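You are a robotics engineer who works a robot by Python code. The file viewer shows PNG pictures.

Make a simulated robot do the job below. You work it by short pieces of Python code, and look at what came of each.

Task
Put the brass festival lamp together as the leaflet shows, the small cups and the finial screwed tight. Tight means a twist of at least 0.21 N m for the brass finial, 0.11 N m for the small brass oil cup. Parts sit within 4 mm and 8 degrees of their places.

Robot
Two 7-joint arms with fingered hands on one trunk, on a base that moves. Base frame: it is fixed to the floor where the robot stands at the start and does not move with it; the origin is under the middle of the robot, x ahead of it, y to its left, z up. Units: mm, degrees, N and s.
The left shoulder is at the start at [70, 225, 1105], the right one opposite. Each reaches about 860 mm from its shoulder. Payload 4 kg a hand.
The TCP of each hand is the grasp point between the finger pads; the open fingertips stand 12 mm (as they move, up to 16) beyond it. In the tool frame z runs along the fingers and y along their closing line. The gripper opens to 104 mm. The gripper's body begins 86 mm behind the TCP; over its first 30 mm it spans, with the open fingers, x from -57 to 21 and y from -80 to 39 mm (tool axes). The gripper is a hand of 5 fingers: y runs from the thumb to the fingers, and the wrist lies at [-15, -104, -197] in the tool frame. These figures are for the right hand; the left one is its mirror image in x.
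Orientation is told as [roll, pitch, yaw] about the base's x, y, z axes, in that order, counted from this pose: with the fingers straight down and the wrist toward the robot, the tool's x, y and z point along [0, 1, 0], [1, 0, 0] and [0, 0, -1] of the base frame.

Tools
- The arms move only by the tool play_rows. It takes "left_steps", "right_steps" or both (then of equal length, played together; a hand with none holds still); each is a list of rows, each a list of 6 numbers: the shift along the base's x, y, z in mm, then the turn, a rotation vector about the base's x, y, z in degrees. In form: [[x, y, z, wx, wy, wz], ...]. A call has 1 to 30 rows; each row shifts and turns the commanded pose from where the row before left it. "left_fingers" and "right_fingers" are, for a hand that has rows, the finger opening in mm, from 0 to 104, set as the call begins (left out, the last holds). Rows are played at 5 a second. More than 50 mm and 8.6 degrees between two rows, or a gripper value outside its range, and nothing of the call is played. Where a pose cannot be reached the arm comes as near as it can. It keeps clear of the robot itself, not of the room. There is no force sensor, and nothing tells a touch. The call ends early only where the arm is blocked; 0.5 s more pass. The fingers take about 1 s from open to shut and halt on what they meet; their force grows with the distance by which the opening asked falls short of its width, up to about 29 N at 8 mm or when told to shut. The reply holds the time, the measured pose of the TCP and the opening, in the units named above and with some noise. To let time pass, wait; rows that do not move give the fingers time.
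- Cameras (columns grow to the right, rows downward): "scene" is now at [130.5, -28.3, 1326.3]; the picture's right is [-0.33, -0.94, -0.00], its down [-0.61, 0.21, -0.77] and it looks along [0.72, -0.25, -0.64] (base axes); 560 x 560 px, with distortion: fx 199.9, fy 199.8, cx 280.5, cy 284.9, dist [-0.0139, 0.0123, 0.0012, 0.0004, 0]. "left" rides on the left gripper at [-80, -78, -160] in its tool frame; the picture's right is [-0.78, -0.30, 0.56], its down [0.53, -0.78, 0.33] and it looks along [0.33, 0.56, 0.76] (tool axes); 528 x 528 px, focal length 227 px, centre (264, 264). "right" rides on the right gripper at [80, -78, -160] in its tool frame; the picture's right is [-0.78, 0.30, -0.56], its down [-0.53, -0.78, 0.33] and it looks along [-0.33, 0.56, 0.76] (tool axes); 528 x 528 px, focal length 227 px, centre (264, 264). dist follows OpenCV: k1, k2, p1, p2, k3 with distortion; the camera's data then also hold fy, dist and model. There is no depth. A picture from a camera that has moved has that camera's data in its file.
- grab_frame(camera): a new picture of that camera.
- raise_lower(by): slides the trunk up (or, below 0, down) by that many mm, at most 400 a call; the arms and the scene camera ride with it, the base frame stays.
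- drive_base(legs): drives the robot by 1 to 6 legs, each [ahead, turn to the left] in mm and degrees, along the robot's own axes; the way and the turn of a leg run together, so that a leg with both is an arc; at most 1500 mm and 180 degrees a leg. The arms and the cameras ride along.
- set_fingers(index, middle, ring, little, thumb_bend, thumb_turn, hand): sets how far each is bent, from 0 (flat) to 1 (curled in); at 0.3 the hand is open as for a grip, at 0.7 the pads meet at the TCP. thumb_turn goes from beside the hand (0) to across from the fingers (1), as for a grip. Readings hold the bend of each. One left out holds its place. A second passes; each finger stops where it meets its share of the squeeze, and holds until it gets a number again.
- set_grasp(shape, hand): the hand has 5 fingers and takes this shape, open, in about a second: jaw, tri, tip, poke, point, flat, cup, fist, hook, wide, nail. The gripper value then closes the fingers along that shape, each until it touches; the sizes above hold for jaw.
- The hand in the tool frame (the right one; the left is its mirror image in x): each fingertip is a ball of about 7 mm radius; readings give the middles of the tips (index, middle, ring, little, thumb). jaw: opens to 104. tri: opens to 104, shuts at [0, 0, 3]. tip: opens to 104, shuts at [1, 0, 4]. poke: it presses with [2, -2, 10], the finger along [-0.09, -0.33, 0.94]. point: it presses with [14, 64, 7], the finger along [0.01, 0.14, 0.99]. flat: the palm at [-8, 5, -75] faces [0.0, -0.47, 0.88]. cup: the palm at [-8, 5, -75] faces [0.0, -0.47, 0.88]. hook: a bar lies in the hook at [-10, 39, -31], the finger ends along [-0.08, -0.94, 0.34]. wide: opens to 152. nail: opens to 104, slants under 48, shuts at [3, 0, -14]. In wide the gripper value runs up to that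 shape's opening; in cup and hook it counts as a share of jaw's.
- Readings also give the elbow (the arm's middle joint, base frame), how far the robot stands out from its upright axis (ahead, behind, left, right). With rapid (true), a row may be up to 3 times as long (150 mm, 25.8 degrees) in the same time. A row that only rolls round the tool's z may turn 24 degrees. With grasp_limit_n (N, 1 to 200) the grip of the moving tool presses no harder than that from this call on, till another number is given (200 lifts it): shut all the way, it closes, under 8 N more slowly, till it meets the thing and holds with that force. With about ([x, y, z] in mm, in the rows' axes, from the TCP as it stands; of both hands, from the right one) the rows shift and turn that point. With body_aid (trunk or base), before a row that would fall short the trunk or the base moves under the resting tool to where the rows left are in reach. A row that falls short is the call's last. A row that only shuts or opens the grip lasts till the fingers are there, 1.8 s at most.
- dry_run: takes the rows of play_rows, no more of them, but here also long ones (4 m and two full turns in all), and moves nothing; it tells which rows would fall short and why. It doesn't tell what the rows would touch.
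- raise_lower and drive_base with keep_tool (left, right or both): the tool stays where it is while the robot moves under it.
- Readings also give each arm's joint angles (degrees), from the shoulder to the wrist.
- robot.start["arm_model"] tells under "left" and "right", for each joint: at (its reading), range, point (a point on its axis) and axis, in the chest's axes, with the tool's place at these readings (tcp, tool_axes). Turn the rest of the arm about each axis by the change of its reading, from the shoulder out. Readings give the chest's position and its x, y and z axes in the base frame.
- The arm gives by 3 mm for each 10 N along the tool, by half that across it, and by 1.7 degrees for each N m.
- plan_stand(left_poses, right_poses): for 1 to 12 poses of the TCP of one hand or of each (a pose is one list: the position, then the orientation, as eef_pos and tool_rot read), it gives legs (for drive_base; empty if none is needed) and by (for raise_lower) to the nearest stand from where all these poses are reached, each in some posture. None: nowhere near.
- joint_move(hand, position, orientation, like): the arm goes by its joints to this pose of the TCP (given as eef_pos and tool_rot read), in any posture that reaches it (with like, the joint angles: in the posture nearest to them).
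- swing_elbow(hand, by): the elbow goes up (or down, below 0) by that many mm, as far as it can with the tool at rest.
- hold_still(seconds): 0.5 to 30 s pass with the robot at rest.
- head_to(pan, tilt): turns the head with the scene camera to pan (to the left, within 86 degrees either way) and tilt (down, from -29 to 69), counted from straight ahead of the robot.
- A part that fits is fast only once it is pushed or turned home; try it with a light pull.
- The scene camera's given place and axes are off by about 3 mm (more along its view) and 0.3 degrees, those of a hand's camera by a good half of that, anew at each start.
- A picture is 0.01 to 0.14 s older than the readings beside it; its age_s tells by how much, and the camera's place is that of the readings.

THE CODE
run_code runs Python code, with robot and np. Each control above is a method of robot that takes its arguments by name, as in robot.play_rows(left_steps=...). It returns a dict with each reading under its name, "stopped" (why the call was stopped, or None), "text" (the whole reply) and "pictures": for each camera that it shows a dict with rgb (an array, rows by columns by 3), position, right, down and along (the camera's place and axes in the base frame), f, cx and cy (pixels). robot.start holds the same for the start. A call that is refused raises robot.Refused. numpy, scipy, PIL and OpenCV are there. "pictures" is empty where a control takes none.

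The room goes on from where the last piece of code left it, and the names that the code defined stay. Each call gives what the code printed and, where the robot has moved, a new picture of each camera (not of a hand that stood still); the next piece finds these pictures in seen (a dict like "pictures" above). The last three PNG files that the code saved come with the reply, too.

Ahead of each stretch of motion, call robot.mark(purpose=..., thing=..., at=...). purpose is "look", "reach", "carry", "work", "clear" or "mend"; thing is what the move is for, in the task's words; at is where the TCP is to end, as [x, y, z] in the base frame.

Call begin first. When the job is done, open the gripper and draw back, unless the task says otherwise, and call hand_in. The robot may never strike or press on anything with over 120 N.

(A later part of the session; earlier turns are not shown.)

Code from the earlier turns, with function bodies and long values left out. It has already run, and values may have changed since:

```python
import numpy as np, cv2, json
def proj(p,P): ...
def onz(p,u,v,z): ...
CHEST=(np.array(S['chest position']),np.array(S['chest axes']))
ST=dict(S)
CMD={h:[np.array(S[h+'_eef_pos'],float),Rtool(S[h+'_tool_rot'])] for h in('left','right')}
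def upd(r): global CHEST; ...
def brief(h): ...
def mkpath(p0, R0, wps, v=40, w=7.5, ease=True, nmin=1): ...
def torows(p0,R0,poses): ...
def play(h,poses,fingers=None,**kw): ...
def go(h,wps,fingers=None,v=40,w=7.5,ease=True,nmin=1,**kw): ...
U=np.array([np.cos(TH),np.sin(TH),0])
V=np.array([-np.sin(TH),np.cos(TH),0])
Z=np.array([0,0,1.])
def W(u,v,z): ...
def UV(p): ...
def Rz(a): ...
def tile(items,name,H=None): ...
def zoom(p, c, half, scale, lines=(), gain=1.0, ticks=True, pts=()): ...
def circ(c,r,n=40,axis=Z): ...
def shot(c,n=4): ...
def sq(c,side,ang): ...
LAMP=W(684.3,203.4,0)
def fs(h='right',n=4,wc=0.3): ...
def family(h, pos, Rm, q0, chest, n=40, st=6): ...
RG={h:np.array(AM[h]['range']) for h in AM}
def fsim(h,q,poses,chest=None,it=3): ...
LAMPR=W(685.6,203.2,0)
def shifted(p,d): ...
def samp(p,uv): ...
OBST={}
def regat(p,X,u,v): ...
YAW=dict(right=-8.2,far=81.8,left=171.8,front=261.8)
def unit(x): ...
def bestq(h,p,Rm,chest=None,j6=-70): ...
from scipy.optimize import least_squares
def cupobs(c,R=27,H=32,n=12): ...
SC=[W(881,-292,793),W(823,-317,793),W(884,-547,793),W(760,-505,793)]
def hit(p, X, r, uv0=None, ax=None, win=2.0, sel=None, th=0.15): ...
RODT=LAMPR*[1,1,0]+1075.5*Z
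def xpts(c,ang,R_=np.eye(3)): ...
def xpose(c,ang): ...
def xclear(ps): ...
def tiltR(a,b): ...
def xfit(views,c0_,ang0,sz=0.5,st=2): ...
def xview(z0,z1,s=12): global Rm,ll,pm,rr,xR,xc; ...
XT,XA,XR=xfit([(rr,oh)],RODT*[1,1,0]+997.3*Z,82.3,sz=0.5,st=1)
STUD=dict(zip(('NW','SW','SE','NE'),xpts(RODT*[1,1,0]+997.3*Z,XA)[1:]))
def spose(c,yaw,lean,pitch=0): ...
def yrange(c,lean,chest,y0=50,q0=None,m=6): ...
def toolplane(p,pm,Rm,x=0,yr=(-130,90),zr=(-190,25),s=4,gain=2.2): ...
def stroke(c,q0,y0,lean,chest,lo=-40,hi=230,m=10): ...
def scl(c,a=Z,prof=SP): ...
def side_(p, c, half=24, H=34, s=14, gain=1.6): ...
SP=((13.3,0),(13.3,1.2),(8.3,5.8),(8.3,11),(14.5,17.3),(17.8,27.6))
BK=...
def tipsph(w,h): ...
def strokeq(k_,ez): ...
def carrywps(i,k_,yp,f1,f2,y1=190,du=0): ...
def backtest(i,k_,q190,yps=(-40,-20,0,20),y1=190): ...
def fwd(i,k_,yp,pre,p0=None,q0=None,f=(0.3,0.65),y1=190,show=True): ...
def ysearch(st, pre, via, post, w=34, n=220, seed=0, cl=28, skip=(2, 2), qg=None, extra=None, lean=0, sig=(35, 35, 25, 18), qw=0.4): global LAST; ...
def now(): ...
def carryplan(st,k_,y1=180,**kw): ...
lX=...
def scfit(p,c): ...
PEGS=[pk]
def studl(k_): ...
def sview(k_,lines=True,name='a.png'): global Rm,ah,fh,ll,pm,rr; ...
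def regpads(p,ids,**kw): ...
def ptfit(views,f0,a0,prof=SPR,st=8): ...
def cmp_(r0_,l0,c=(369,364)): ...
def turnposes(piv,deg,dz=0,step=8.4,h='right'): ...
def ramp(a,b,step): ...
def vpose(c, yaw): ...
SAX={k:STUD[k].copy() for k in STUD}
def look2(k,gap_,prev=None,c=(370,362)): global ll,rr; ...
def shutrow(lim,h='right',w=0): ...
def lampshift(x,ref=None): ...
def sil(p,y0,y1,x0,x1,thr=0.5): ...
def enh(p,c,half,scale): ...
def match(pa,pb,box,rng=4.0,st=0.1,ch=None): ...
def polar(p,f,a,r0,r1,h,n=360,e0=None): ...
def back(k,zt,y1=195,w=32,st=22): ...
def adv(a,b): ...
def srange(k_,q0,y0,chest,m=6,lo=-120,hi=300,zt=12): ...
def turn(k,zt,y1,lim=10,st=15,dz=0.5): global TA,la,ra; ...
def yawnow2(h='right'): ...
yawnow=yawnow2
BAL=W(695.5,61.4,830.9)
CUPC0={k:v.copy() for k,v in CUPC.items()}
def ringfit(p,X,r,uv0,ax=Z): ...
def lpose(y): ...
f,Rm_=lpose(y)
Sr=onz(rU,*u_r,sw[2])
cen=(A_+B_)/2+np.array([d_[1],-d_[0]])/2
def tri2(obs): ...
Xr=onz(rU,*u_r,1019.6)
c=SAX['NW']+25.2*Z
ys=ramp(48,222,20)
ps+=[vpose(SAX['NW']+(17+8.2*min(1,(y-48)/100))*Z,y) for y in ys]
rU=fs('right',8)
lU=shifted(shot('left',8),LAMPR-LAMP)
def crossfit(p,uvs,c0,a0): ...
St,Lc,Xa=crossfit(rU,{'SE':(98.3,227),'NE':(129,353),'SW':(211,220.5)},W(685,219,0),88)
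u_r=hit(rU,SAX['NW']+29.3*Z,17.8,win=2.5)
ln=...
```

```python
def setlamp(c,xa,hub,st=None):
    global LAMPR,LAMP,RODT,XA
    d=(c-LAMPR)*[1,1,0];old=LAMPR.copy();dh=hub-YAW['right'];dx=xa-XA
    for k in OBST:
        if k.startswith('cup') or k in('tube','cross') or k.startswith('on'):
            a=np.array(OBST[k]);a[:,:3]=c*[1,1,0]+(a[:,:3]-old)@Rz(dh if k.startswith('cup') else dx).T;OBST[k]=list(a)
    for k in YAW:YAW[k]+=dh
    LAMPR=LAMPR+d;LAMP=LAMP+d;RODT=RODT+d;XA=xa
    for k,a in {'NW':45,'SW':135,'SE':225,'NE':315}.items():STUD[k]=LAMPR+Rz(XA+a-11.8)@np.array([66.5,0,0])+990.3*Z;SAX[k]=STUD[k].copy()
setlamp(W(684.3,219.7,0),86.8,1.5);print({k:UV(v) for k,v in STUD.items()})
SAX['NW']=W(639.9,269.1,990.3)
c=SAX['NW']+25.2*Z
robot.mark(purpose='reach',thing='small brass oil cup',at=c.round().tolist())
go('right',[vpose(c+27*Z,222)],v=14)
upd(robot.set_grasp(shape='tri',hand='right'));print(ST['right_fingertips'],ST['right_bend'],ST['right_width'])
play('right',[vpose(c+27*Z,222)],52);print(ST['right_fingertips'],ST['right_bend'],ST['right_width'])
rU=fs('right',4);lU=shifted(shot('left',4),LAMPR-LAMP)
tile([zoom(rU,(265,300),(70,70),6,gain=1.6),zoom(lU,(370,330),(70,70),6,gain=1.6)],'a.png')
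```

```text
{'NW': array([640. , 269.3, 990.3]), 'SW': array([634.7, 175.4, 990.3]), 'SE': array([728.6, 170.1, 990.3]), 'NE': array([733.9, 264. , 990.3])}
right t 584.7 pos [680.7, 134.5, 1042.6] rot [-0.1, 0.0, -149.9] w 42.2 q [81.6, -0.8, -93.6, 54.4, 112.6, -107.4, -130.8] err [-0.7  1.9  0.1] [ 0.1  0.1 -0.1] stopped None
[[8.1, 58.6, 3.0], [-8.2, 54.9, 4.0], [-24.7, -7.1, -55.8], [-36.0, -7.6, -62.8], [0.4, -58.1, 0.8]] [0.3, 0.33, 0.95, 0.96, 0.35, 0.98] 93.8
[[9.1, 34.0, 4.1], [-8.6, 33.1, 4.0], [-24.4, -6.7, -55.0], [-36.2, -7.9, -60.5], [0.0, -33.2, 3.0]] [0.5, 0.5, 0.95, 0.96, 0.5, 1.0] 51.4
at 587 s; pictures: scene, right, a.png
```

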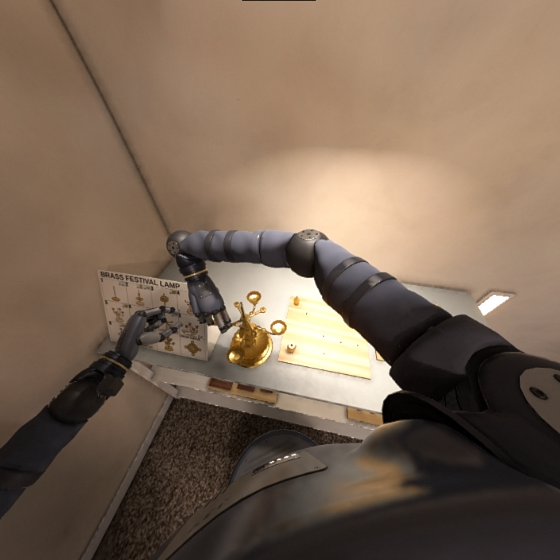

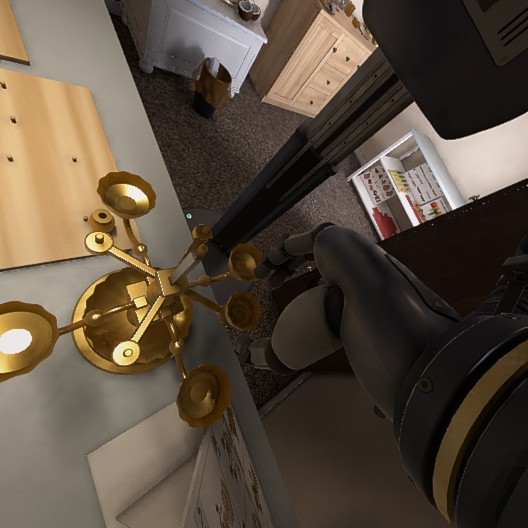

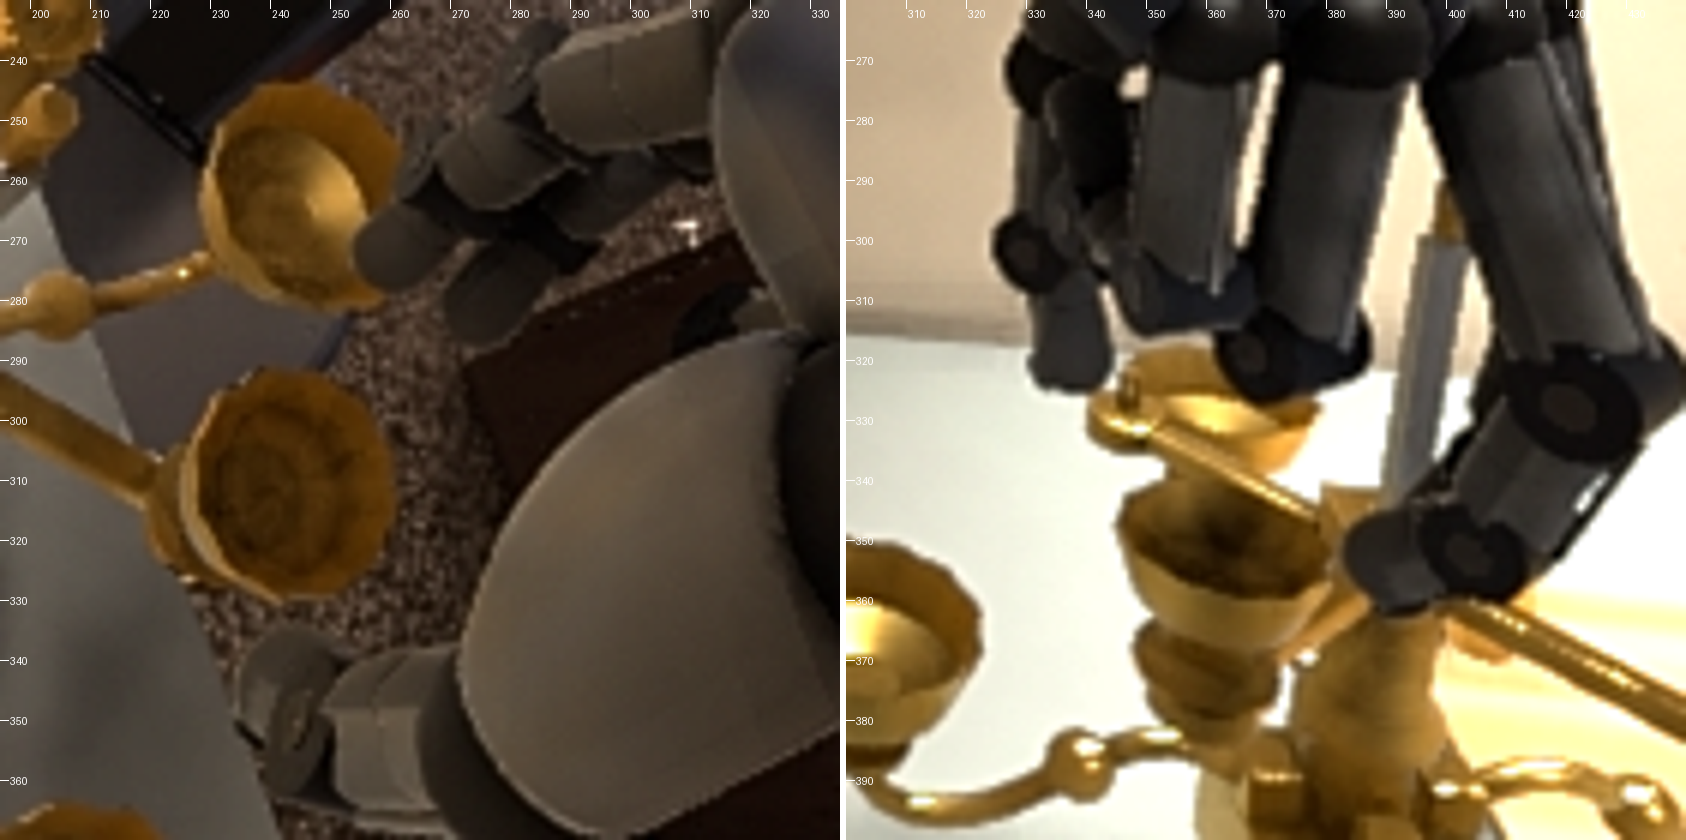

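```python
c=SAX['NW']+25.2*Z
go('right',[vpose(c,222)],v=10)
rO=fs('right',6)
u_r=hit(rO,SAX['NW']+29.3*Z,17.8,win=2.5);Xr=onz(rO,*u_r,1019.6);print('cup in tool',rO['tool'][1].T@(Xr-rO['tool'][0]))
robot.mark(purpose='work',thing='small brass oil cup',at=c.round().tolist())
shutrow(14);brief('right')
def tips3():return np.array(ST['right_fingertips'])[[0,1,4]]
print(tips3().tolist(),ST['right_bend'])
TS=[(222,fs('right',8),shifted(shot('left',8),LAMPR-LAMP),tips3())]
tile([zoom(rO,(260,305),(40,40),8,gain=2),zoom(TS[0][1],(260,305),(40,40),8,gain=2),zoom(TS[0][2],(365,355),(40,40),8,gain=1.6)],'a.png')
```

```text
right t 588.4 pos [678.6, 132.3, 1015.3] rot [-0.1, 0.0, -149.9] w 51.4 q [78.9, -1.4, -94.4, 52.6, 110.5, -105.8, -132.5] err [-2.8 -0.3 -0.2] [ 0.1  0.1 -0.1] stopped None
cup in tool [ 0.  -1.2 -4.4]
right t 589.9 pos [679.1, 132.4, 1015.2] rot [-0.1, 0.0, -149.9] w 24.8 q [78.9, -1.5, -94.4, 52.5, 110.4, -105.9, -132.6] err [-2.3 -0.2 -0.3] [ 0.1  0.1 -0.1] stopped None
[[9.8, 18.3, 4.4], [-8.2, 18.2, 3.8], [0.2, -22.9, 2.4]] [0.61, 0.62, 0.96, 0.97, 0.59, 1.0]
at 590 s; pictures: scene, right, a.png
```

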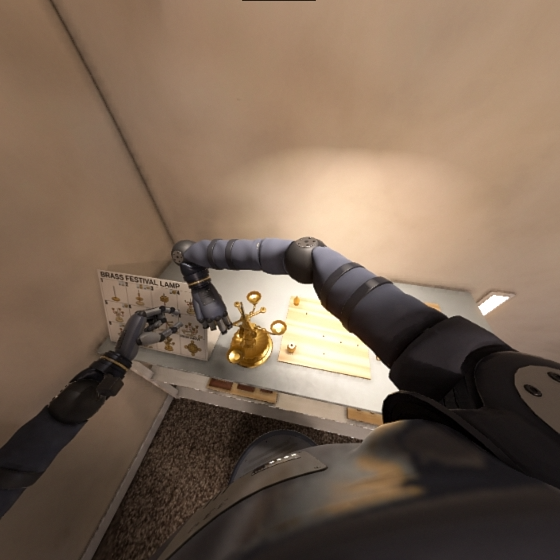

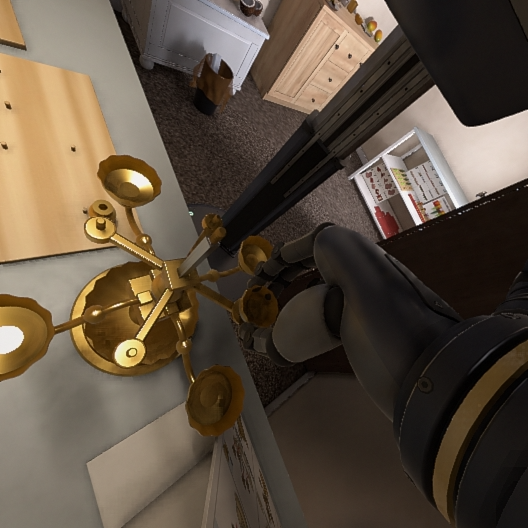

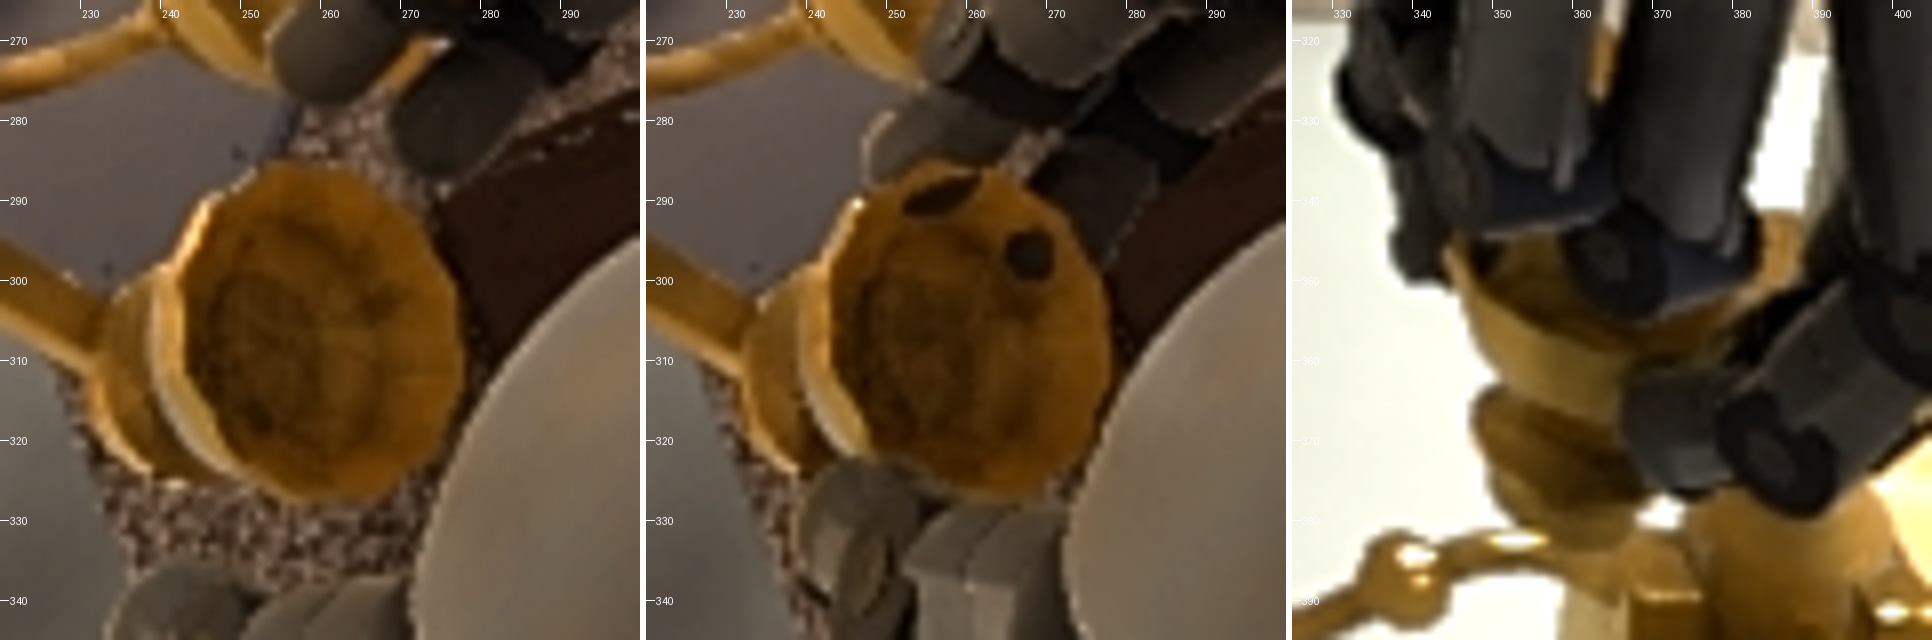

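```python
def scallop(p,X,R_,n=12,r=17.6,win=2.2,show=False):
    # phase of the rim's lobes, about the vertical, measured from the axis R_[:,1] (degrees, ccw from above)
    u=hit(p,X,r,win=2.5);q=regat(p,X,*u);e1=unit(R_[:,1]*[1,1,0]);e2=np.cross(Z,e1);th=np.radians(np.arange(0,360,2.0))
    s=np.arange(-win,win+.01,.1);P=X+(r+s)[None,:,None]*(np.cos(th)[:,None]*e1+np.sin(th)[:,None]*e2)[:,None,:]
    col=np.sqrt(samp(q,proj(q,P.reshape(-1,3)).reshape(len(th),len(s),2)));g=np.linalg.norm(col[:,6:]-col[:,:-6],axis=2);gm=g.max(1);kk=g.argmax(1)
    wv=np.clip(g-0.6*gm[:,None],0,None)*(np.abs(np.arange(g.shape[1])[None]-kk[:,None])<9);off=(wv*s[3:-3]).sum(1)/np.maximum(wv.sum(1),1e-9)
    ok=(kk>0)&(kk<g.shape[1]-1)&(gm>0.5);w=np.minimum(gm,1.5)*ok
    from scipy.ndimage import gaussian_filter1d as gf
    lo=gf(off*w,6,mode='wrap')/np.maximum(gf(w,6,mode='wrap'),1e-6);d=np.clip(off-lo,-.7,.7)
    amp=lambda m:(w*d*np.exp(1j*m*th)).sum()/w.sum()*2
    if show:print([round(abs(amp(m)),2) for m in range(8,18)])
    a=amp(n);return round(np.degrees(np.angle(a))/n%(360/n),1),round(abs(a),2)
RIMZ=29.3
print(scallop(rO,SAX['NW']+RIMZ*Z,np.eye(3),show=True),scallop(TS[0][1],SAX['NW']+RIMZ*Z,np.eye(3),show=True))
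def twist(k,y1,zt=25.2,st=6):
    c=SAX[k]+zt*Z;y0=yawnow();n=max(1,int(np.ceil(abs(y1-y0)/st)))
    play('right',[vpose(c,y0+(y1-y0)*i/n) for i in range(1,n+1)]);brief('right')
    r_=fs('right',8);l_=shifted(shot('left',8),LAMPR-LAMP);TS.append((y1,r_,l_,tips3()))
    print('tips',tips3().tolist(),'phase world',scallop(r_,SAX[k]+RIMZ*Z,np.eye(3)),'in hand',scallop(r_,SAX[k]+RIMZ*Z,r_['tool'][1]))
twist('NW',210)
tile([zoom(x[1],(260,305),(32,34),9,gain=2) for x in TS[-2:]]+[zoom(TS[-1][2],(365,355),(34,34),9,gain=1.6)],'a.png')
```

```text
[np.float64(0.12), np.float64(0.05), np.float64(0.14), np.float64(0.05), np.float64(0.09), np.float64(0.16), np.float64(0.18), np.float64(0.14), np.float64(0.13), np.float64(0.04)]
[np.float64(0.12), np.float64(0.07), np.float64(0.05), np.float64(0.21), np.float64(0.32), np.float64(0.19), np.float64(0.06), np.float64(0.08), np.float64(0.03), np.float64(0.03)]
(np.float64(10.4), np.float64(0.09)) (np.float64(8.5), np.float64(0.32))
right t 590.8 pos [681.6, 133.9, 1015.1] rot [0.2, 0.0, -161.9] w 23.7 q [77.8, 1.6, -91.9, 54.6, 112.1, -101.9, -122.4] err [ 0.2  1.3 -0.4] [-0.2 -0.1 -0.1] stopped None
tips [[9.1, 15.7, 4.1], [-8.8, 18.2, 3.0], [-4.0, -22.3, 2.5]] phase world (np.float64(10.3), np.float64(0.24)) in hand (np.float64(22.3), np.float64(0.23))
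at 591 s; pictures: scene, right, a.png
```

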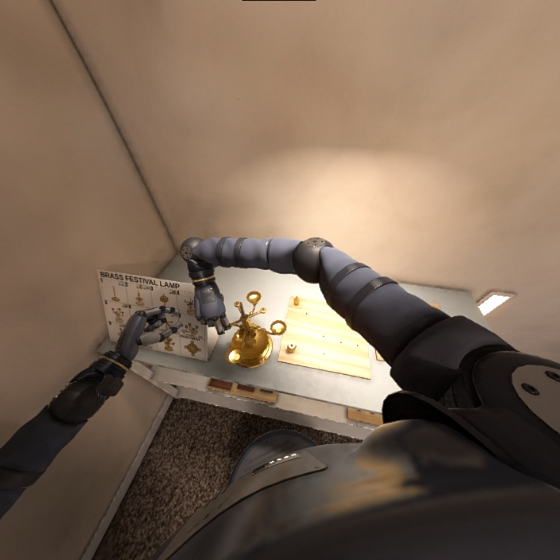

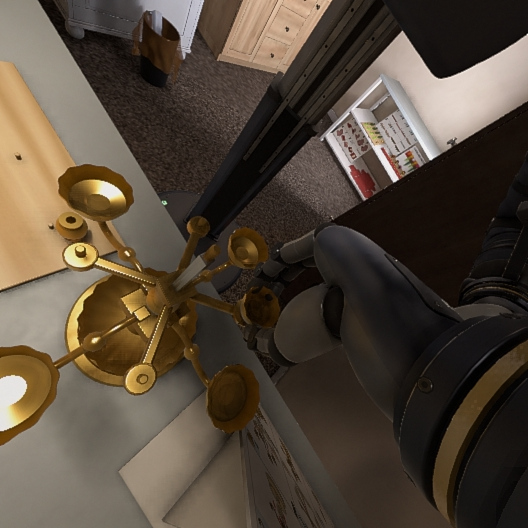

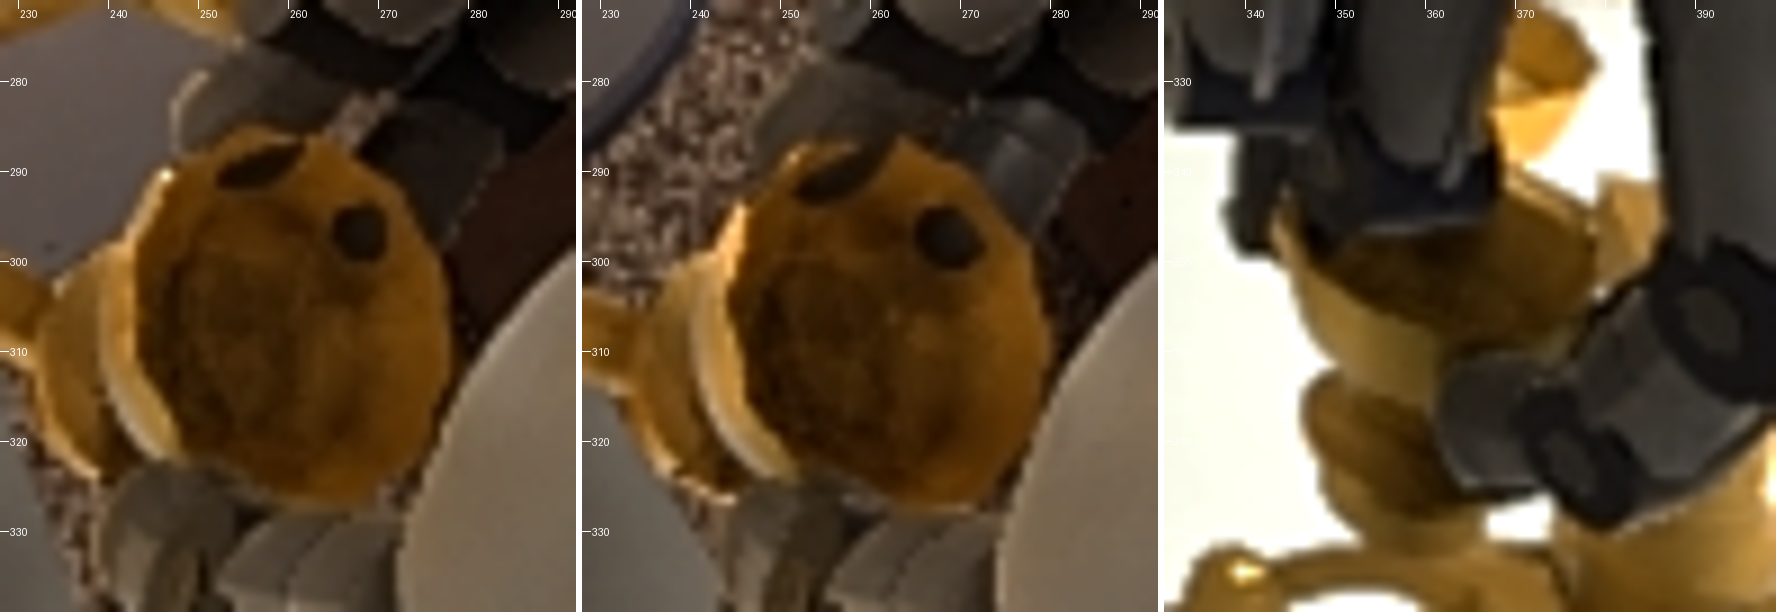

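```python
twist('NW',201)
print(ST['right_bend'])
for x in TS:print(x[0],match(TS[0][2],x[2],(283,345,326,392)),match(TS[0][2],x[2],(444,374,470,398)),match(TS[0][2],x[2],(344,365,356,382)))
tile([zoom(x[1],(260,305),(32,34),9,gain=2) for x in TS[-2:]]+[zoom(TS[-1][2],(365,355),(34,34),9,gain=1.6)],'a.png')
```

```text
right t 591.7 pos [680.9, 133.3, 1014.4] rot [0.3, -0.1, -170.7] w 22.4 q [76.9, 4.0, -90.1, 56.7, 113.0, -98.3, -114.7] err [-0.5  0.7 -1.1] [-0.3  0.1  0.1] stopped None
tips [[9.3, 17.4, 3.3], [-8.4, 16.0, 3.0], [-3.4, -21.0, 2.0]] phase world (np.float64(9.1), np.float64(0.23)) in hand (np.float64(29.0), np.float64(0.22))
[0.62, 0.63, 1.0, 1.0, 0.59, 1.0]
222 ([0.0, 0.0], 1.0) ([0.0, 0.0], 1.0) ([0.0, 0.0], 1.0)
210 ([-0.12, 0.19], 0.811) ([-0.38, 0.94], 0.977) ([-1.19, -0.5], 0.987)
201 ([0.38, 0.0], 0.806) ([0.31, 0.44], 0.963) ([0.0, -0.75], 0.982)
at 592 s; pictures: scene, right, a.png
```

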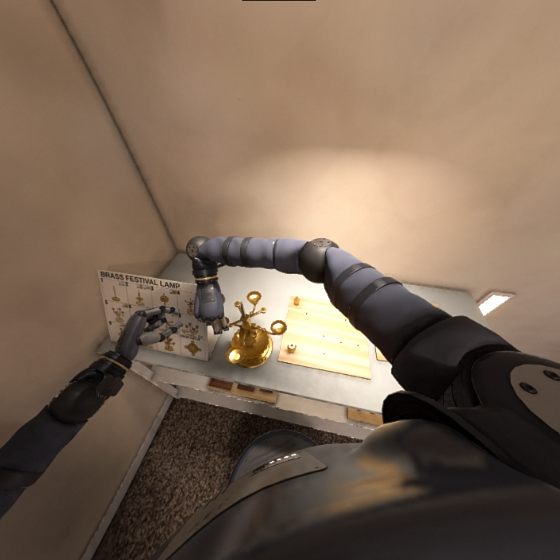

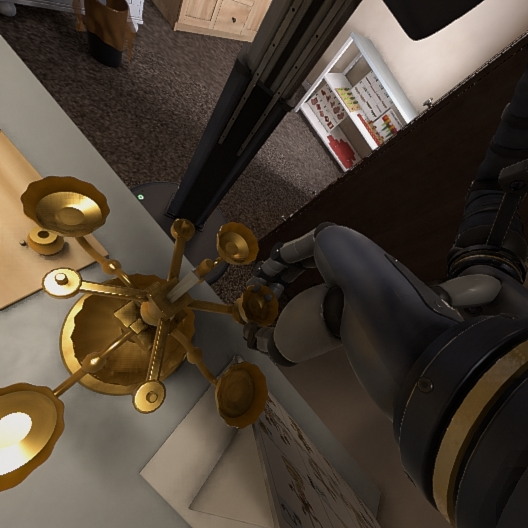

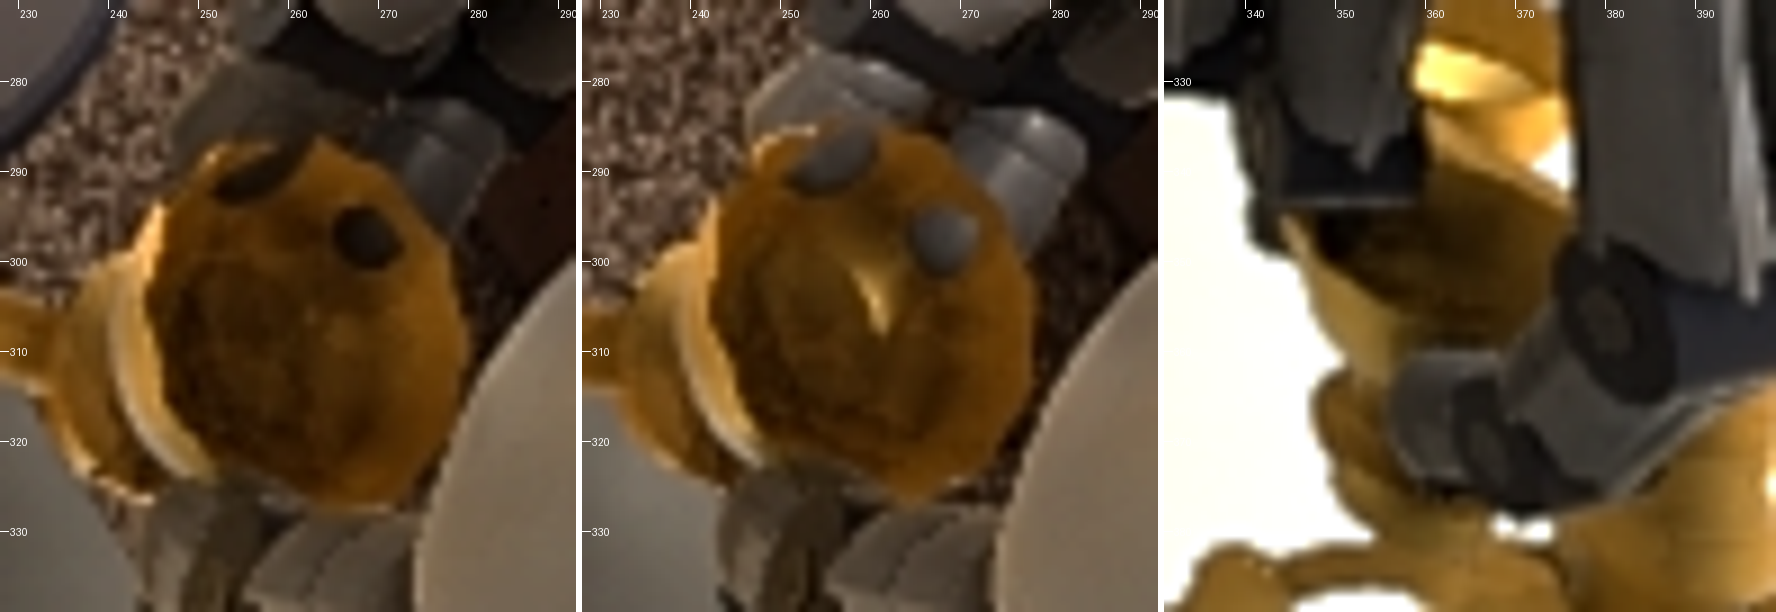

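```python
print([UV(s) for s in SC],PEGS if 'PEGS' in globals() else None, BK)
print({k:(len(v),UV(np.array(v)[:,:3].mean(0)).round()) for k,v in OBST.items()})
```

```text
[array([ 887.9, -292.6,  791.3]), array([ 831. , -318.8,  791.3]), array([ 899.5, -553. ,  791.3]), array([ 765.2, -514. ,  791.3])] [array([ 769.6, -485.1,  794. ])] [array([ 870.3, -478.2,  822.1]), array([ 866.5, -502.1,  821.8]), array([ 839.3, -495.5,  822.7]), array([ 844.1, -474.1,  820.9])]
{'cupL': (13, array([681., 328., 960.])), 'board': (3, array([843., -19., 812.])), 'sc0': (11, array([ 888., -293.,  813.])), 'sc2': (11, array([ 900., -553.,  813.])), 'sc3': (11, array([ 765., -514.,  813.])), 'cupF': (13, array([792., 223., 959.])), 'blocks': (16, array([ 968., -381.,  812.])), 'cupR': (13, array([687., 112., 959.])), 'lefthand': (80, array([ 494.,  412., 1118.])), 'cupN': (13, array([576., 217., 959.])), 'tube': (4, array([684., 220., 956.])), 'cross': (29, array([684., 220., 987.]))}
at 592 s; pictures: none, as the robot has not moved
```

```python
def tipsph(w,h):
    t=w/2+7;S=[]
    def chain(P):
        for a,b in zip(P[:-1],P[1:]):
            for s in np.linspace(0,1,4)[:-1]:S.append(np.array(a,float)*(1-s)+np.array(b,float)*s)
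        S.append(np.array(P[-1],float))
    if h=='right' and SHAPE[0]=='tri':
        chain([(9,t,3,7),(10,t*.8+12,-11,7.5),(11,t*.55+23,-35,8.5),(12,30,-83,12)]);chain([(-8.5,t,3,7),(-8.5,t*.8+12,-11,7.5),(-9,t*.55+23,-35,8.5),(-10,28,-84,12)]);cur=((-28,-5),(-44,-11))
    else:
        chain([(0,t,3,7),(3,t*.8+12,-11,7.5),(7,t*.55+23,-35,8.5),(12,30,-83,12)]);cur=((-10,0),(-28,-5),(-44,-11))
    for x,dz in cur:chain([(x*.85,-6,-50+dz,7),(x*.9,0,-35+dz,8),(x,22,-36+dz,9),(x*1.05,27,-84,12)])
    chain([(0,-t,3,8.5),(0,-t*.85-16,-18,9),(0,-t*.55-26,-52,12),(0,-t*.3-27,-75,17),(0,-33,-98,17)])
    for x in(3,-38):chain([(x,20,-88,18),(x,-15,-105,19),(x*.5-6,-50,-122,22)])
    S+=[np.array([-15,-58,-145,42.]),np.array([-15,-104,-197,42.]),np.array([84,-84,-168,27.])]
    chain([(70,-92,-175,12),(10,-90,-175,14)])
    S=np.array(S)
    if h=='left':S[:,0]*=-1
    return S
SHAPE=['tri']
OBST['onNW']=cupobs(STUD['NW'],18,29,10)
for i in (3,0,2):
    for y in (-60,-30,0,30,60):
        x=bestq('right',*vpose(SC[i]+23.5*Z,y))
        print(i,y,None if x is None else (x[0].round(),x[1][3].round()))
```

```text
3 -60 (array([-17.,  19.,  57.,  82.,   0., -60.,  44.]), array([ 419., -301., 1037.]))
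3 -30 (array([ 25.,  16., 109.,  79.,   0., -63., -54.]), array([ 584., -178., 1047.]))
3 0 (array([ -3.,  21.,  87.,  69.,  36., -69., -60.]), array([ 482., -276., 1032.]))
3 30 (array([ 145.,  136., -135.,   51.,  100.,  -55.,  -81.]), array([ 449., -417., 1137.]))
3 60 (array([ 169.,  124., -146.,   16.,   97.,  -79., -120.]), array([ 556., -397., 1158.]))
0 -60 (array([ 18.,  66., -53.,  79.,  31., -70., 122.]), array([ 627., -368., 1194.]))
0 -30 (array([ -6.,  23.,  28.,  85.,  -1., -60.,  41.]), array([ 480., -273., 1031.]))
0 0 (array([ -0.,  15.,  46.,  82.,  21., -57., -16.]), array([ 483., -230., 1018.]))
0 30 (array([  6.,  19.,  54.,  72.,  38., -69., -59.]), array([ 520., -234., 1029.]))
0 60 (array([  0.,  40.,  28.,  55.,  72., -70., -81.]), array([ 554., -326., 1086.]))
2 -60 (array([  5.,  42.,  45.,  41.,  -1., -48.,  45.]), array([ 573., -326., 1097.]))
2 -30 (array([ 20.,  37.,  88.,  39.,  -1., -44., -30.]), array([ 609., -286., 1097.]))
2 0 None
2 30 None
2 60 None
at 592 s; pictures: none, as the robot has not moved
```

```python
def toward(i,yp,st=None,zc=23.5,**kw):
    st=st or now();a=st[0];y0=(np.degrees(np.arctan2(st[1][1,1],st[1][0,1]))+11.8+50)%360-50;b_=SC[i]+zc*Z
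    pre=[vpose(a+45*Z,y0-12)+(15,),vpose(a+100*Z,y0-35)]
    via=[((a*.7+b_*.3)*[1,1,0]+W(20,0,1110),y0+(yp-y0)*.5),((a*.3+b_*.7)*[1,1,0]+W(20,0,1000),y0+(yp-y0)*.82)]
    return ysearch(st,pre,via,[vpose(b_+85*Z,yp+4),vpose(b_+48*Z,yp)],w=48,skip=(5,3),**kw)
ps3,o3=toward(3,-30,n=200)
```

```text
cost 138 rows 32
[ 640.  269. 1023.] 199 [  77.    6.  -89.   59.  114.  -97. -112.] [ 697.   12. 1261.] 0.0
[ 640.  269. 1070.] 185 [ 80.  11. -86.  68. 117. -93. -96.] [ 715.  -16. 1279.] 0.0
[ 646.  247. 1114.] 160 [ 83.  24. -83.  84. 118. -80. -71.] [ 740.  -84. 1297.] 0.0
[ 671.  151. 1109.] 136 [ 82.  48. -84. 107. 112. -66. -51.] [ 740. -222. 1301.] 0.0
[ 697.   55. 1103.] 111 [ 80.  71. -85. 121. 105. -56. -35.] [ 688. -342. 1313.] 0.0
[ 720.  -37. 1088.] 86 [ 78.  92. -88. 129.  97. -47. -22.] [ 606. -424. 1331.] 0.0
[ 740. -124. 1061.] 61 [ 73. 107. -93. 131.  85. -36.  -6.] [ 529. -463. 1354.] 0.0
[ 759. -211. 1034.] 37 [  73.  116. -101.  129.   66.  -29.   19.] [ 478. -475. 1366.] 0.0
[ 774. -303. 1002.] 13 [  81.  122. -113.  122.   49.  -30.   43.] [ 443. -481. 1350.] 0.0
[ 769. -416.  947.] -8 [  91.  126. -126.  109.   41.  -28.   55.] [ 414. -482. 1318.] 0.0
[ 765. -514.  884.] -28 [ 106.  127. -139.   90.   36.  -28.   65.] [ 417. -476. 1266.] 0.0
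[ 765. -514.  863.] -30 [ 112.  128. -144.   88.   32.  -29.   67.] [ 418. -471. 1246.] 0.0
[[  5.  14.  27.  40.  39.  45.  32.  30.  45.  50.  68.  94. 122. 131. 138. 146. 160. 179. 202. 227. 242. 229. 217. 200. 185. 172. 168. 140. 107.  83.  55.  35.]
 [124. 137. 150. 165. 183. 201. 210. 218. 233. 254. 279. 306. 334. 354. 370. 381. 392. 404. 416. 427. 437. 439. 430. 417. 399. 377. 356. 335. 315. 295. 268. 248.]]
at 592 s; pictures: none, as the robot has not moved
```

```python
import io,contextlib
for yp in (-60,-45,-10,10):
    with contextlib.redirect_stdout(io.StringIO()):
        ps_,o_=toward(3,yp,n=60)
    o2=fsim('right',o_[-1][0],[vpose(SC[3]+z*Z,yp) for z in (60,45,30,23.5)],it=6)
    print(yp,len(ps_),o_[-1][0].round(),o2[-1][0].round(),o2[-1][1][3].round(),round(o2[-1][2],2))
r=robot.dry_run(right_steps=torows(*CMD['right'],ps3[1::2]+[vpose(SC[3]+23.5*Z,-30)]));print(r['text'][:600])
```

```text
-60 35 [ 126.  132. -145.   90.   23.  -58.   88.] [ 140.  140. -146.   82.   15.  -56.   79.] [ 415. -416. 1134.] 9.95
-45 33 [ 116.  128. -145.   90.   26.  -42.   83.] [ 133.  137. -146.   82.   21.  -42.   70.] [ 409. -435. 1162.] 21.18
-10 30 [ 105.  123. -145.   82.   66.  -11.   26.] [ 121.  129. -146.   74.   73.  -14.    8.] [ 426. -461. 1216.] 59.15
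10 30 [ 113.  126. -143.   73.  123.  -23.  -53.] [ 129.  132. -146.   64.  114.  -28.  -57.] [ 427. -448. 1187.] 16.39
every row is in reach
right fingertips at the last pose, as now bent (base frame): [[663.0, -663.0, 810.0], [650.0, -677.0, 811.0], [623.0, -674.0, 880.0], [615.0, -683.0, 884.0], [626.0, -647.0, 812.0]]
at 592 s; pictures: scene
```

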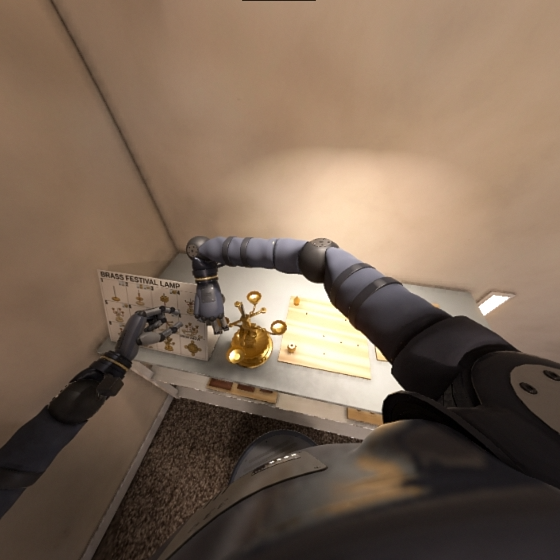

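```python
def toward(i,yp,st=None,zc=23.5,fr=((.15,.6,1120),(.6,.95,1000)),**kw):
    st=st or now();a=st[0];y0=(np.degrees(np.arctan2(st[1][1,1],st[1][0,1]))+11.8+50)%360-50;b_=SC[i]+zc*Z
    pre=[vpose(a+45*Z,y0-12)+(15,),vpose(a+100*Z,y0-35)]
    via=[((a*(1-s)+b_*s)*[1,1,0]+W(20,0,z),y0+(yp-y0)*t) for s,t,z in fr]
    def ex(ps,o):
        x=fsim('right',o[-1][0],[vpose(SC[i]+z*Z,yp) for z in (48,zc)],it=5)[-1];rg=RG['right'];m=np.minimum(x[0]-rg[:,0],rg[:,1]-x[0])
        return np.clip(20-m,0,None).sum()*2+x[2]*3+np.clip(max(t[0][1] for t in o)-80,0,None)*1.5+np.abs(np.diff([t[0] for t in o],axis=0)).sum()*0.03
    return ysearch(st,pre,via,[vpose(b_+85*Z,yp+3),vpose(b_+48*Z,yp)],w=48,skip=(5,3),extra=ex,**kw)
ps3,o3=toward(3,-35,n=260,sig=(60,60,30,25))
```

```text
cost 248 rows 33
[ 640.  269. 1023.] 199 [  77.    6.  -89.   59.  114.  -97. -112.] [ 697.   12. 1261.] 0.0
[ 640.  269. 1069.] 185 [ 80.  11. -86.  67. 117. -93. -96.] [ 715.  -15. 1279.] 0.0
[ 662.  263. 1112.] 161 [ 83.  21. -83.  77. 118. -82. -74.] [ 736.  -66. 1297.] 0.0
[ 766.  233. 1097.] 136 [ 82.  30. -83.  72. 116. -75. -67.] [ 745. -120. 1294.] 0.0
[ 781.  153. 1050.] 112 [ 77.  49. -87.  92. 107. -56. -46.] [ 736. -230. 1283.] 0.0
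[777.  64. 997.] 88 [ 72.  67. -93. 108.  88. -38. -18.] [ 697. -324. 1286.] 0.0
[772. -25. 943.] 63 [ 62.  79. -97. 116.  52. -27.  25.] [ 652. -383. 1292.] 0.0
[ 768. -118.  895.] 39 [ 44.  86. -93. 117.   9. -27.  78.] [ 620. -412. 1301.] 0.0
[ 767. -242.  896.] 17 [ 39.  98. -98. 116. -10. -29. 111.] [ 582. -438. 1349.] 0.0
[ 766. -365.  898.] -5 [  41.  104. -107.  109.  -15.  -28.  134.] [ 555. -449. 1377.] 0.0
[ 765. -489.  899.] -28 [  42.  106. -112.   97.   -8.  -23.  147.] [ 546. -453. 1383.] 0.0
[ 765. -514.  863.] -35 [  44.  100. -119.   89.   -7.  -24.  156.] [ 568. -446. 1353.] 0.0
[[  5.  14.  27.  40.  39.  44.  38.  42.  35.  53.  63.  60.  51.  40.  47.  57.  63.  78.  99. 125. 148. 134. 117. 111. 107.  98. 100. 115. 104.  79.  71.  55.  35.]
 [124. 137. 150. 165. 182. 200. 210. 219. 230. 244. 251. 250. 255. 264. 265. 262. 263. 266. 272. 280. 288. 302. 322. 326. 331. 327. 318. 310. 303. 296. 291. 272. 253.]]
at 592 s; pictures: none, as the robot has not moved
```

```python
a=CMD['right'][0]
up=mkpath(*CMD['right'],[vpose(a+40*Z,192)+(15,),vpose(a+100*Z,165)],42,8.3);ou=fsim('right',now()[2],up);print(ou[-1][0].round(),ou[-1][1][3].round())
def toward2(i,yp,st,zc=23.5,fr=((.3,.35,1120),(.7,.75,1000)),**kw):
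    a=st[0];y0=(np.degrees(np.arctan2(st[1][1,1],st[1][0,1]))+11.8+50)%360-50;b_=SC[i]+zc*Z
    via=[((a*(1-s)+b_*s)*[1,1,0]+W(20,0,z),y0+(yp-y0)*t) for s,t,z in fr]
    def ex(ps,o):
        x=fsim('right',o[-1][0],[vpose(SC[i]+z*Z,yp) for z in (48,zc)],it=5)[-1];rg=RG['right'];m=np.minimum(x[0]-rg[:,0],rg[:,1]-x[0])
        return np.clip(20-m,0,None).sum()*2+x[2]*3+np.abs(np.diff([t[0] for t in o],axis=0)).sum()*0.03
    return ysearch(st,[],via,[vpose(b_+85*Z,yp+3),vpose(b_+48*Z,yp)],w=48,skip=(0,3),extra=ex,**kw)
fam=[t for t in family('right',*up[-1],ou[-1][0],CHEST,st=3) if t[0][0]<100 and t[0][2]<0]
for dz in (-70,-110):
    t=min(fam,key=lambda t:abs(t[1][3][2]-ou[-1][1][3][2]-dz));print(dz,t[0].round(),t[1][3].round())
    ps3,o3=toward2(3,-30,(up[-1][0],up[-1][1],t[0]),n=100)
```

```text
[ 83.  19. -83.  78. 119. -83. -75.] [ 732.  -53. 1298.]
-70 [ 69.  14. -61.  78. 101. -97. -70.] [ 711.  -40. 1227.]
cost 244 rows 26
[ 644.  251. 1114.] 161 [ 68.  18. -60.  83. 100. -95. -66.] [ 717.  -64. 1221.] 0.0
[ 671.  145. 1104.] 137 [ 58.  42. -53. 107.  99. -84. -47.] [ 719. -208. 1207.] 0.0
[ 697.   39. 1094.] 113 [ 44.  68. -45. 121.  99. -69. -37.] [ 670. -347. 1245.] 0.0
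[ 731.  -53. 1071.] 89 [ 30.  93. -45. 125. 104. -43. -34.] [ 605. -424. 1345.] 0.0
[ 767. -142. 1045.] 65 [ 26. 109. -58. 123. 110. -21. -31.] [ 566. -435. 1417.] 0.0
[ 802. -231. 1019.] 41 [ 19. 114. -64. 116. 111.  -5. -18.] [ 561. -427. 1447.] 0.1
[ 802. -328.  981.] 18 [  1. 117. -68. 111. 122.  15.  -8.] [ 588. -404. 1464.] 0.0
[ 782. -428.  937.] -6 [ -3. 111. -77. 103. 135.  24.  -2.] [ 597. -411. 1434.] 0.0
[ 765. -514.  883.] -28 [ -6. 102. -80.  90. 149.  25.   4.] [ 602. -423. 1379.] 0.0
[ 765. -514.  863.] -30 [ -7.  98. -79.  88. 153.  25.   1.] [ 603. -425. 1360.] 0.0
[[ 34.  28.  45.  52.  75. 104. 120. 124. 132. 146. 166. 190. 218. 228. 211. 199. 186. 170. 159. 153. 156. 129. 101.  80.  54.  35.]
 [191. 206. 222. 244. 272. 302. 332. 349. 364. 380. 395. 410. 423. 426. 419. 414. 408. 393. 377. 360. 344. 329. 313. 297. 272. 253.]]
-110 [  61.    8.  -46.   78.   88. -108.  -69.] [ 685.  -21. 1186.]
cost 123 rows 26
[ 643.  249. 1113.] 161 [  59.   12.  -45.   84.   88. -107.  -65.] [ 689.  -44. 1175.] 0.0
[ 663.  130. 1095.] 137 [ 43.  34. -33. 110.  88. -99. -47.] [ 683. -190. 1138.] 0.0
[ 682.   11. 1078.] 114 [ 16.  57. -12. 125.  91. -84. -39.] [ 627. -346. 1164.] 0.1
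[ 706.  -96. 1056.] 90 [-29.  59.  31. 128.  90. -74. -38.] [ 522. -429. 1186.] 0.0
[ 737. -187. 1024.] 66 [-40.  45.  46. 123.  81. -74. -35.] [ 440. -429. 1153.] 0.0
[ 759. -275.  993.] 42 [-43.  36.  53. 117.  73. -69. -29.] [ 392. -417. 1136.] 0.0
[ 761. -359.  960.] 18 [-43.  29.  57. 111.  62. -64. -18.] [ 358. -398. 1120.] 0.0
[ 763. -442.  928.] -6 [-39.  25.  60. 103.  48. -60.  -4.] [ 356. -378. 1100.] 0.0
[ 765. -514.  883.] -28 [-31.  24.  61.  90.  33. -57.  10.] [ 380. -358. 1077.] 0.0
[ 765. -514.  863.] -30 [-30.  23.  60.  88.  31. -55.  10.] [ 383. -350. 1070.] 0.0
[[ 32.  29.  50.  65.  93. 109. 112. 127. 149. 169. 191. 216. 238. 220. 203. 186. 173. 165. 161. 160. 135. 111.  91.  78.  54.  35.]
 [171. 189. 212. 237. 268. 301. 323. 348. 370. 384. 397. 397. 395. 388. 377. 367. 356. 345. 334. 323. 311. 300. 287. 274. 252. 235.]]
at 592 s; pictures: none, as the robot has not moved
```

```python
robot.mark(purpose='clear',thing='small brass oil cup',at=up[-1][0].round().tolist())
play('right',[tuple(CMD['right'])]+up,48);brief('right')
robot.mark(purpose='reach',thing='small brass oil cup',at=(SC[3]+23.5*Z).round().tolist())
upd(robot.swing_elbow(hand='right',by=-105));brief('right');print(ST['right_elbow'],ST['text'][:200])
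rU=fs('right',6);lU=shifted(shot('left',8),LAMPR-LAMP);lX2=lU
ps3,o3=toward2(3,-30,now(),n=120)
ln=[(circ(s,9.3,20),1) for s in STUD.values()]+[(circ(s+9.7*Z,2.5,20),1) for s in STUD.values()]+[(circ(RODT,2.5,10),3),sq(LAMPR+997.3*Z,23.7,XA)]+scl(STUD['NW']+1.7*Z,Z,((11.5,1),SP[4],SP[5]))
tile([zoom(rU,LAMPR+990*Z,(65,65),7,gain=1.3,lines=ln),zoom(lU,(405,350),(75,65),7,gain=1.3,lines=ln)],'a.png')
```

```text
right t 594.6 pos [680.6, 133.0, 1114.7] rot [0.2, 0.1, 152.9] w 48.7 q [84.7, 18.6, -84.9, 77.8, 119.9, -81.9, -74.9] err [-0.8  0.4 -0.8] [-0.2  0.  -0.3] stopped None
right t 596.1 pos [680.8, 132.2, 1113.5] rot [0.2, 0.2, 153.0] w 48.7 q [63.0, 9.8, -49.7, 77.7, 91.1, -104.8, -68.9] err [-0.6 -0.4 -2. ] [-0.3 -0.1 -0.2] stopped None
[671.2, -168.6, 1197.3] t: 596.1
left_eef_pos: [653.0, 237.5, 1085.4]
left_tool_rot: [-49.0, -37.4, 18.1]
left_width: 18.5
left_shape: tip
left_bend: [0.62, 0.93, 0.95, 0.96, 0.63, 1.0]
left_fingertips: [[-0.1, 15.8, 4.4], [
cost 120 rows 26
[ 645.  252. 1116.] 161 [  61.   14.  -48.   82.   91. -104.  -65.] [ 695.  -47. 1189.] 0.0
[ 676.  151. 1119.] 136 [ 50.  34. -38. 105.  91. -97. -46.] [ 701. -175. 1166.] 0.0
[ 707.   50. 1122.] 112 [ 35.  55. -24. 119.  93. -86. -32.] [ 668. -306. 1183.] 0.0
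[ 725.  -61. 1092.] 89 [-23.  74.  23. 127.  95. -65. -29.] [ 577. -429. 1251.] 0.1
[ 737. -176. 1046.] 66 [-40.  48.  47. 125.  83. -75. -31.] [ 452. -434. 1164.] 0.1
[ 748. -289. 1001.] 44 [-45.  36.  56. 117.  76. -71. -33.] [ 381. -419. 1142.] 0.0
[ 754. -368.  966.] 19 [-44.  29.  59. 111.  64. -65. -21.] [ 352. -400. 1124.] 0.0
[ 760. -446.  931.] -6 [-40.  25.  61. 102.  50. -60.  -6.] [ 353. -380. 1103.] 0.0
[ 765. -514.  884.] -28 [-31.  25.  61.  90.  33. -57.  10.] [ 379. -358. 1077.] 0.0
[ 765. -514.  863.] -30 [-29.  24.  60.  87.  31. -54.  10.] [ 383. -350. 1071.] 0.0
[[ 36.  33.  48.  54.  75. 104. 135. 154. 155. 165. 185. 210. 240. 239. 219. 197. 184. 176. 172. 160. 135. 111.  92.  78.  55.  35.]
 [178. 199. 222. 248. 276. 306. 338. 364. 378. 391. 402. 403. 404. 400. 389. 372. 361. 349. 338. 327. 315. 302. 289. 275. 253. 235.]]
at 596 s; pictures: scene, right, a.png
```

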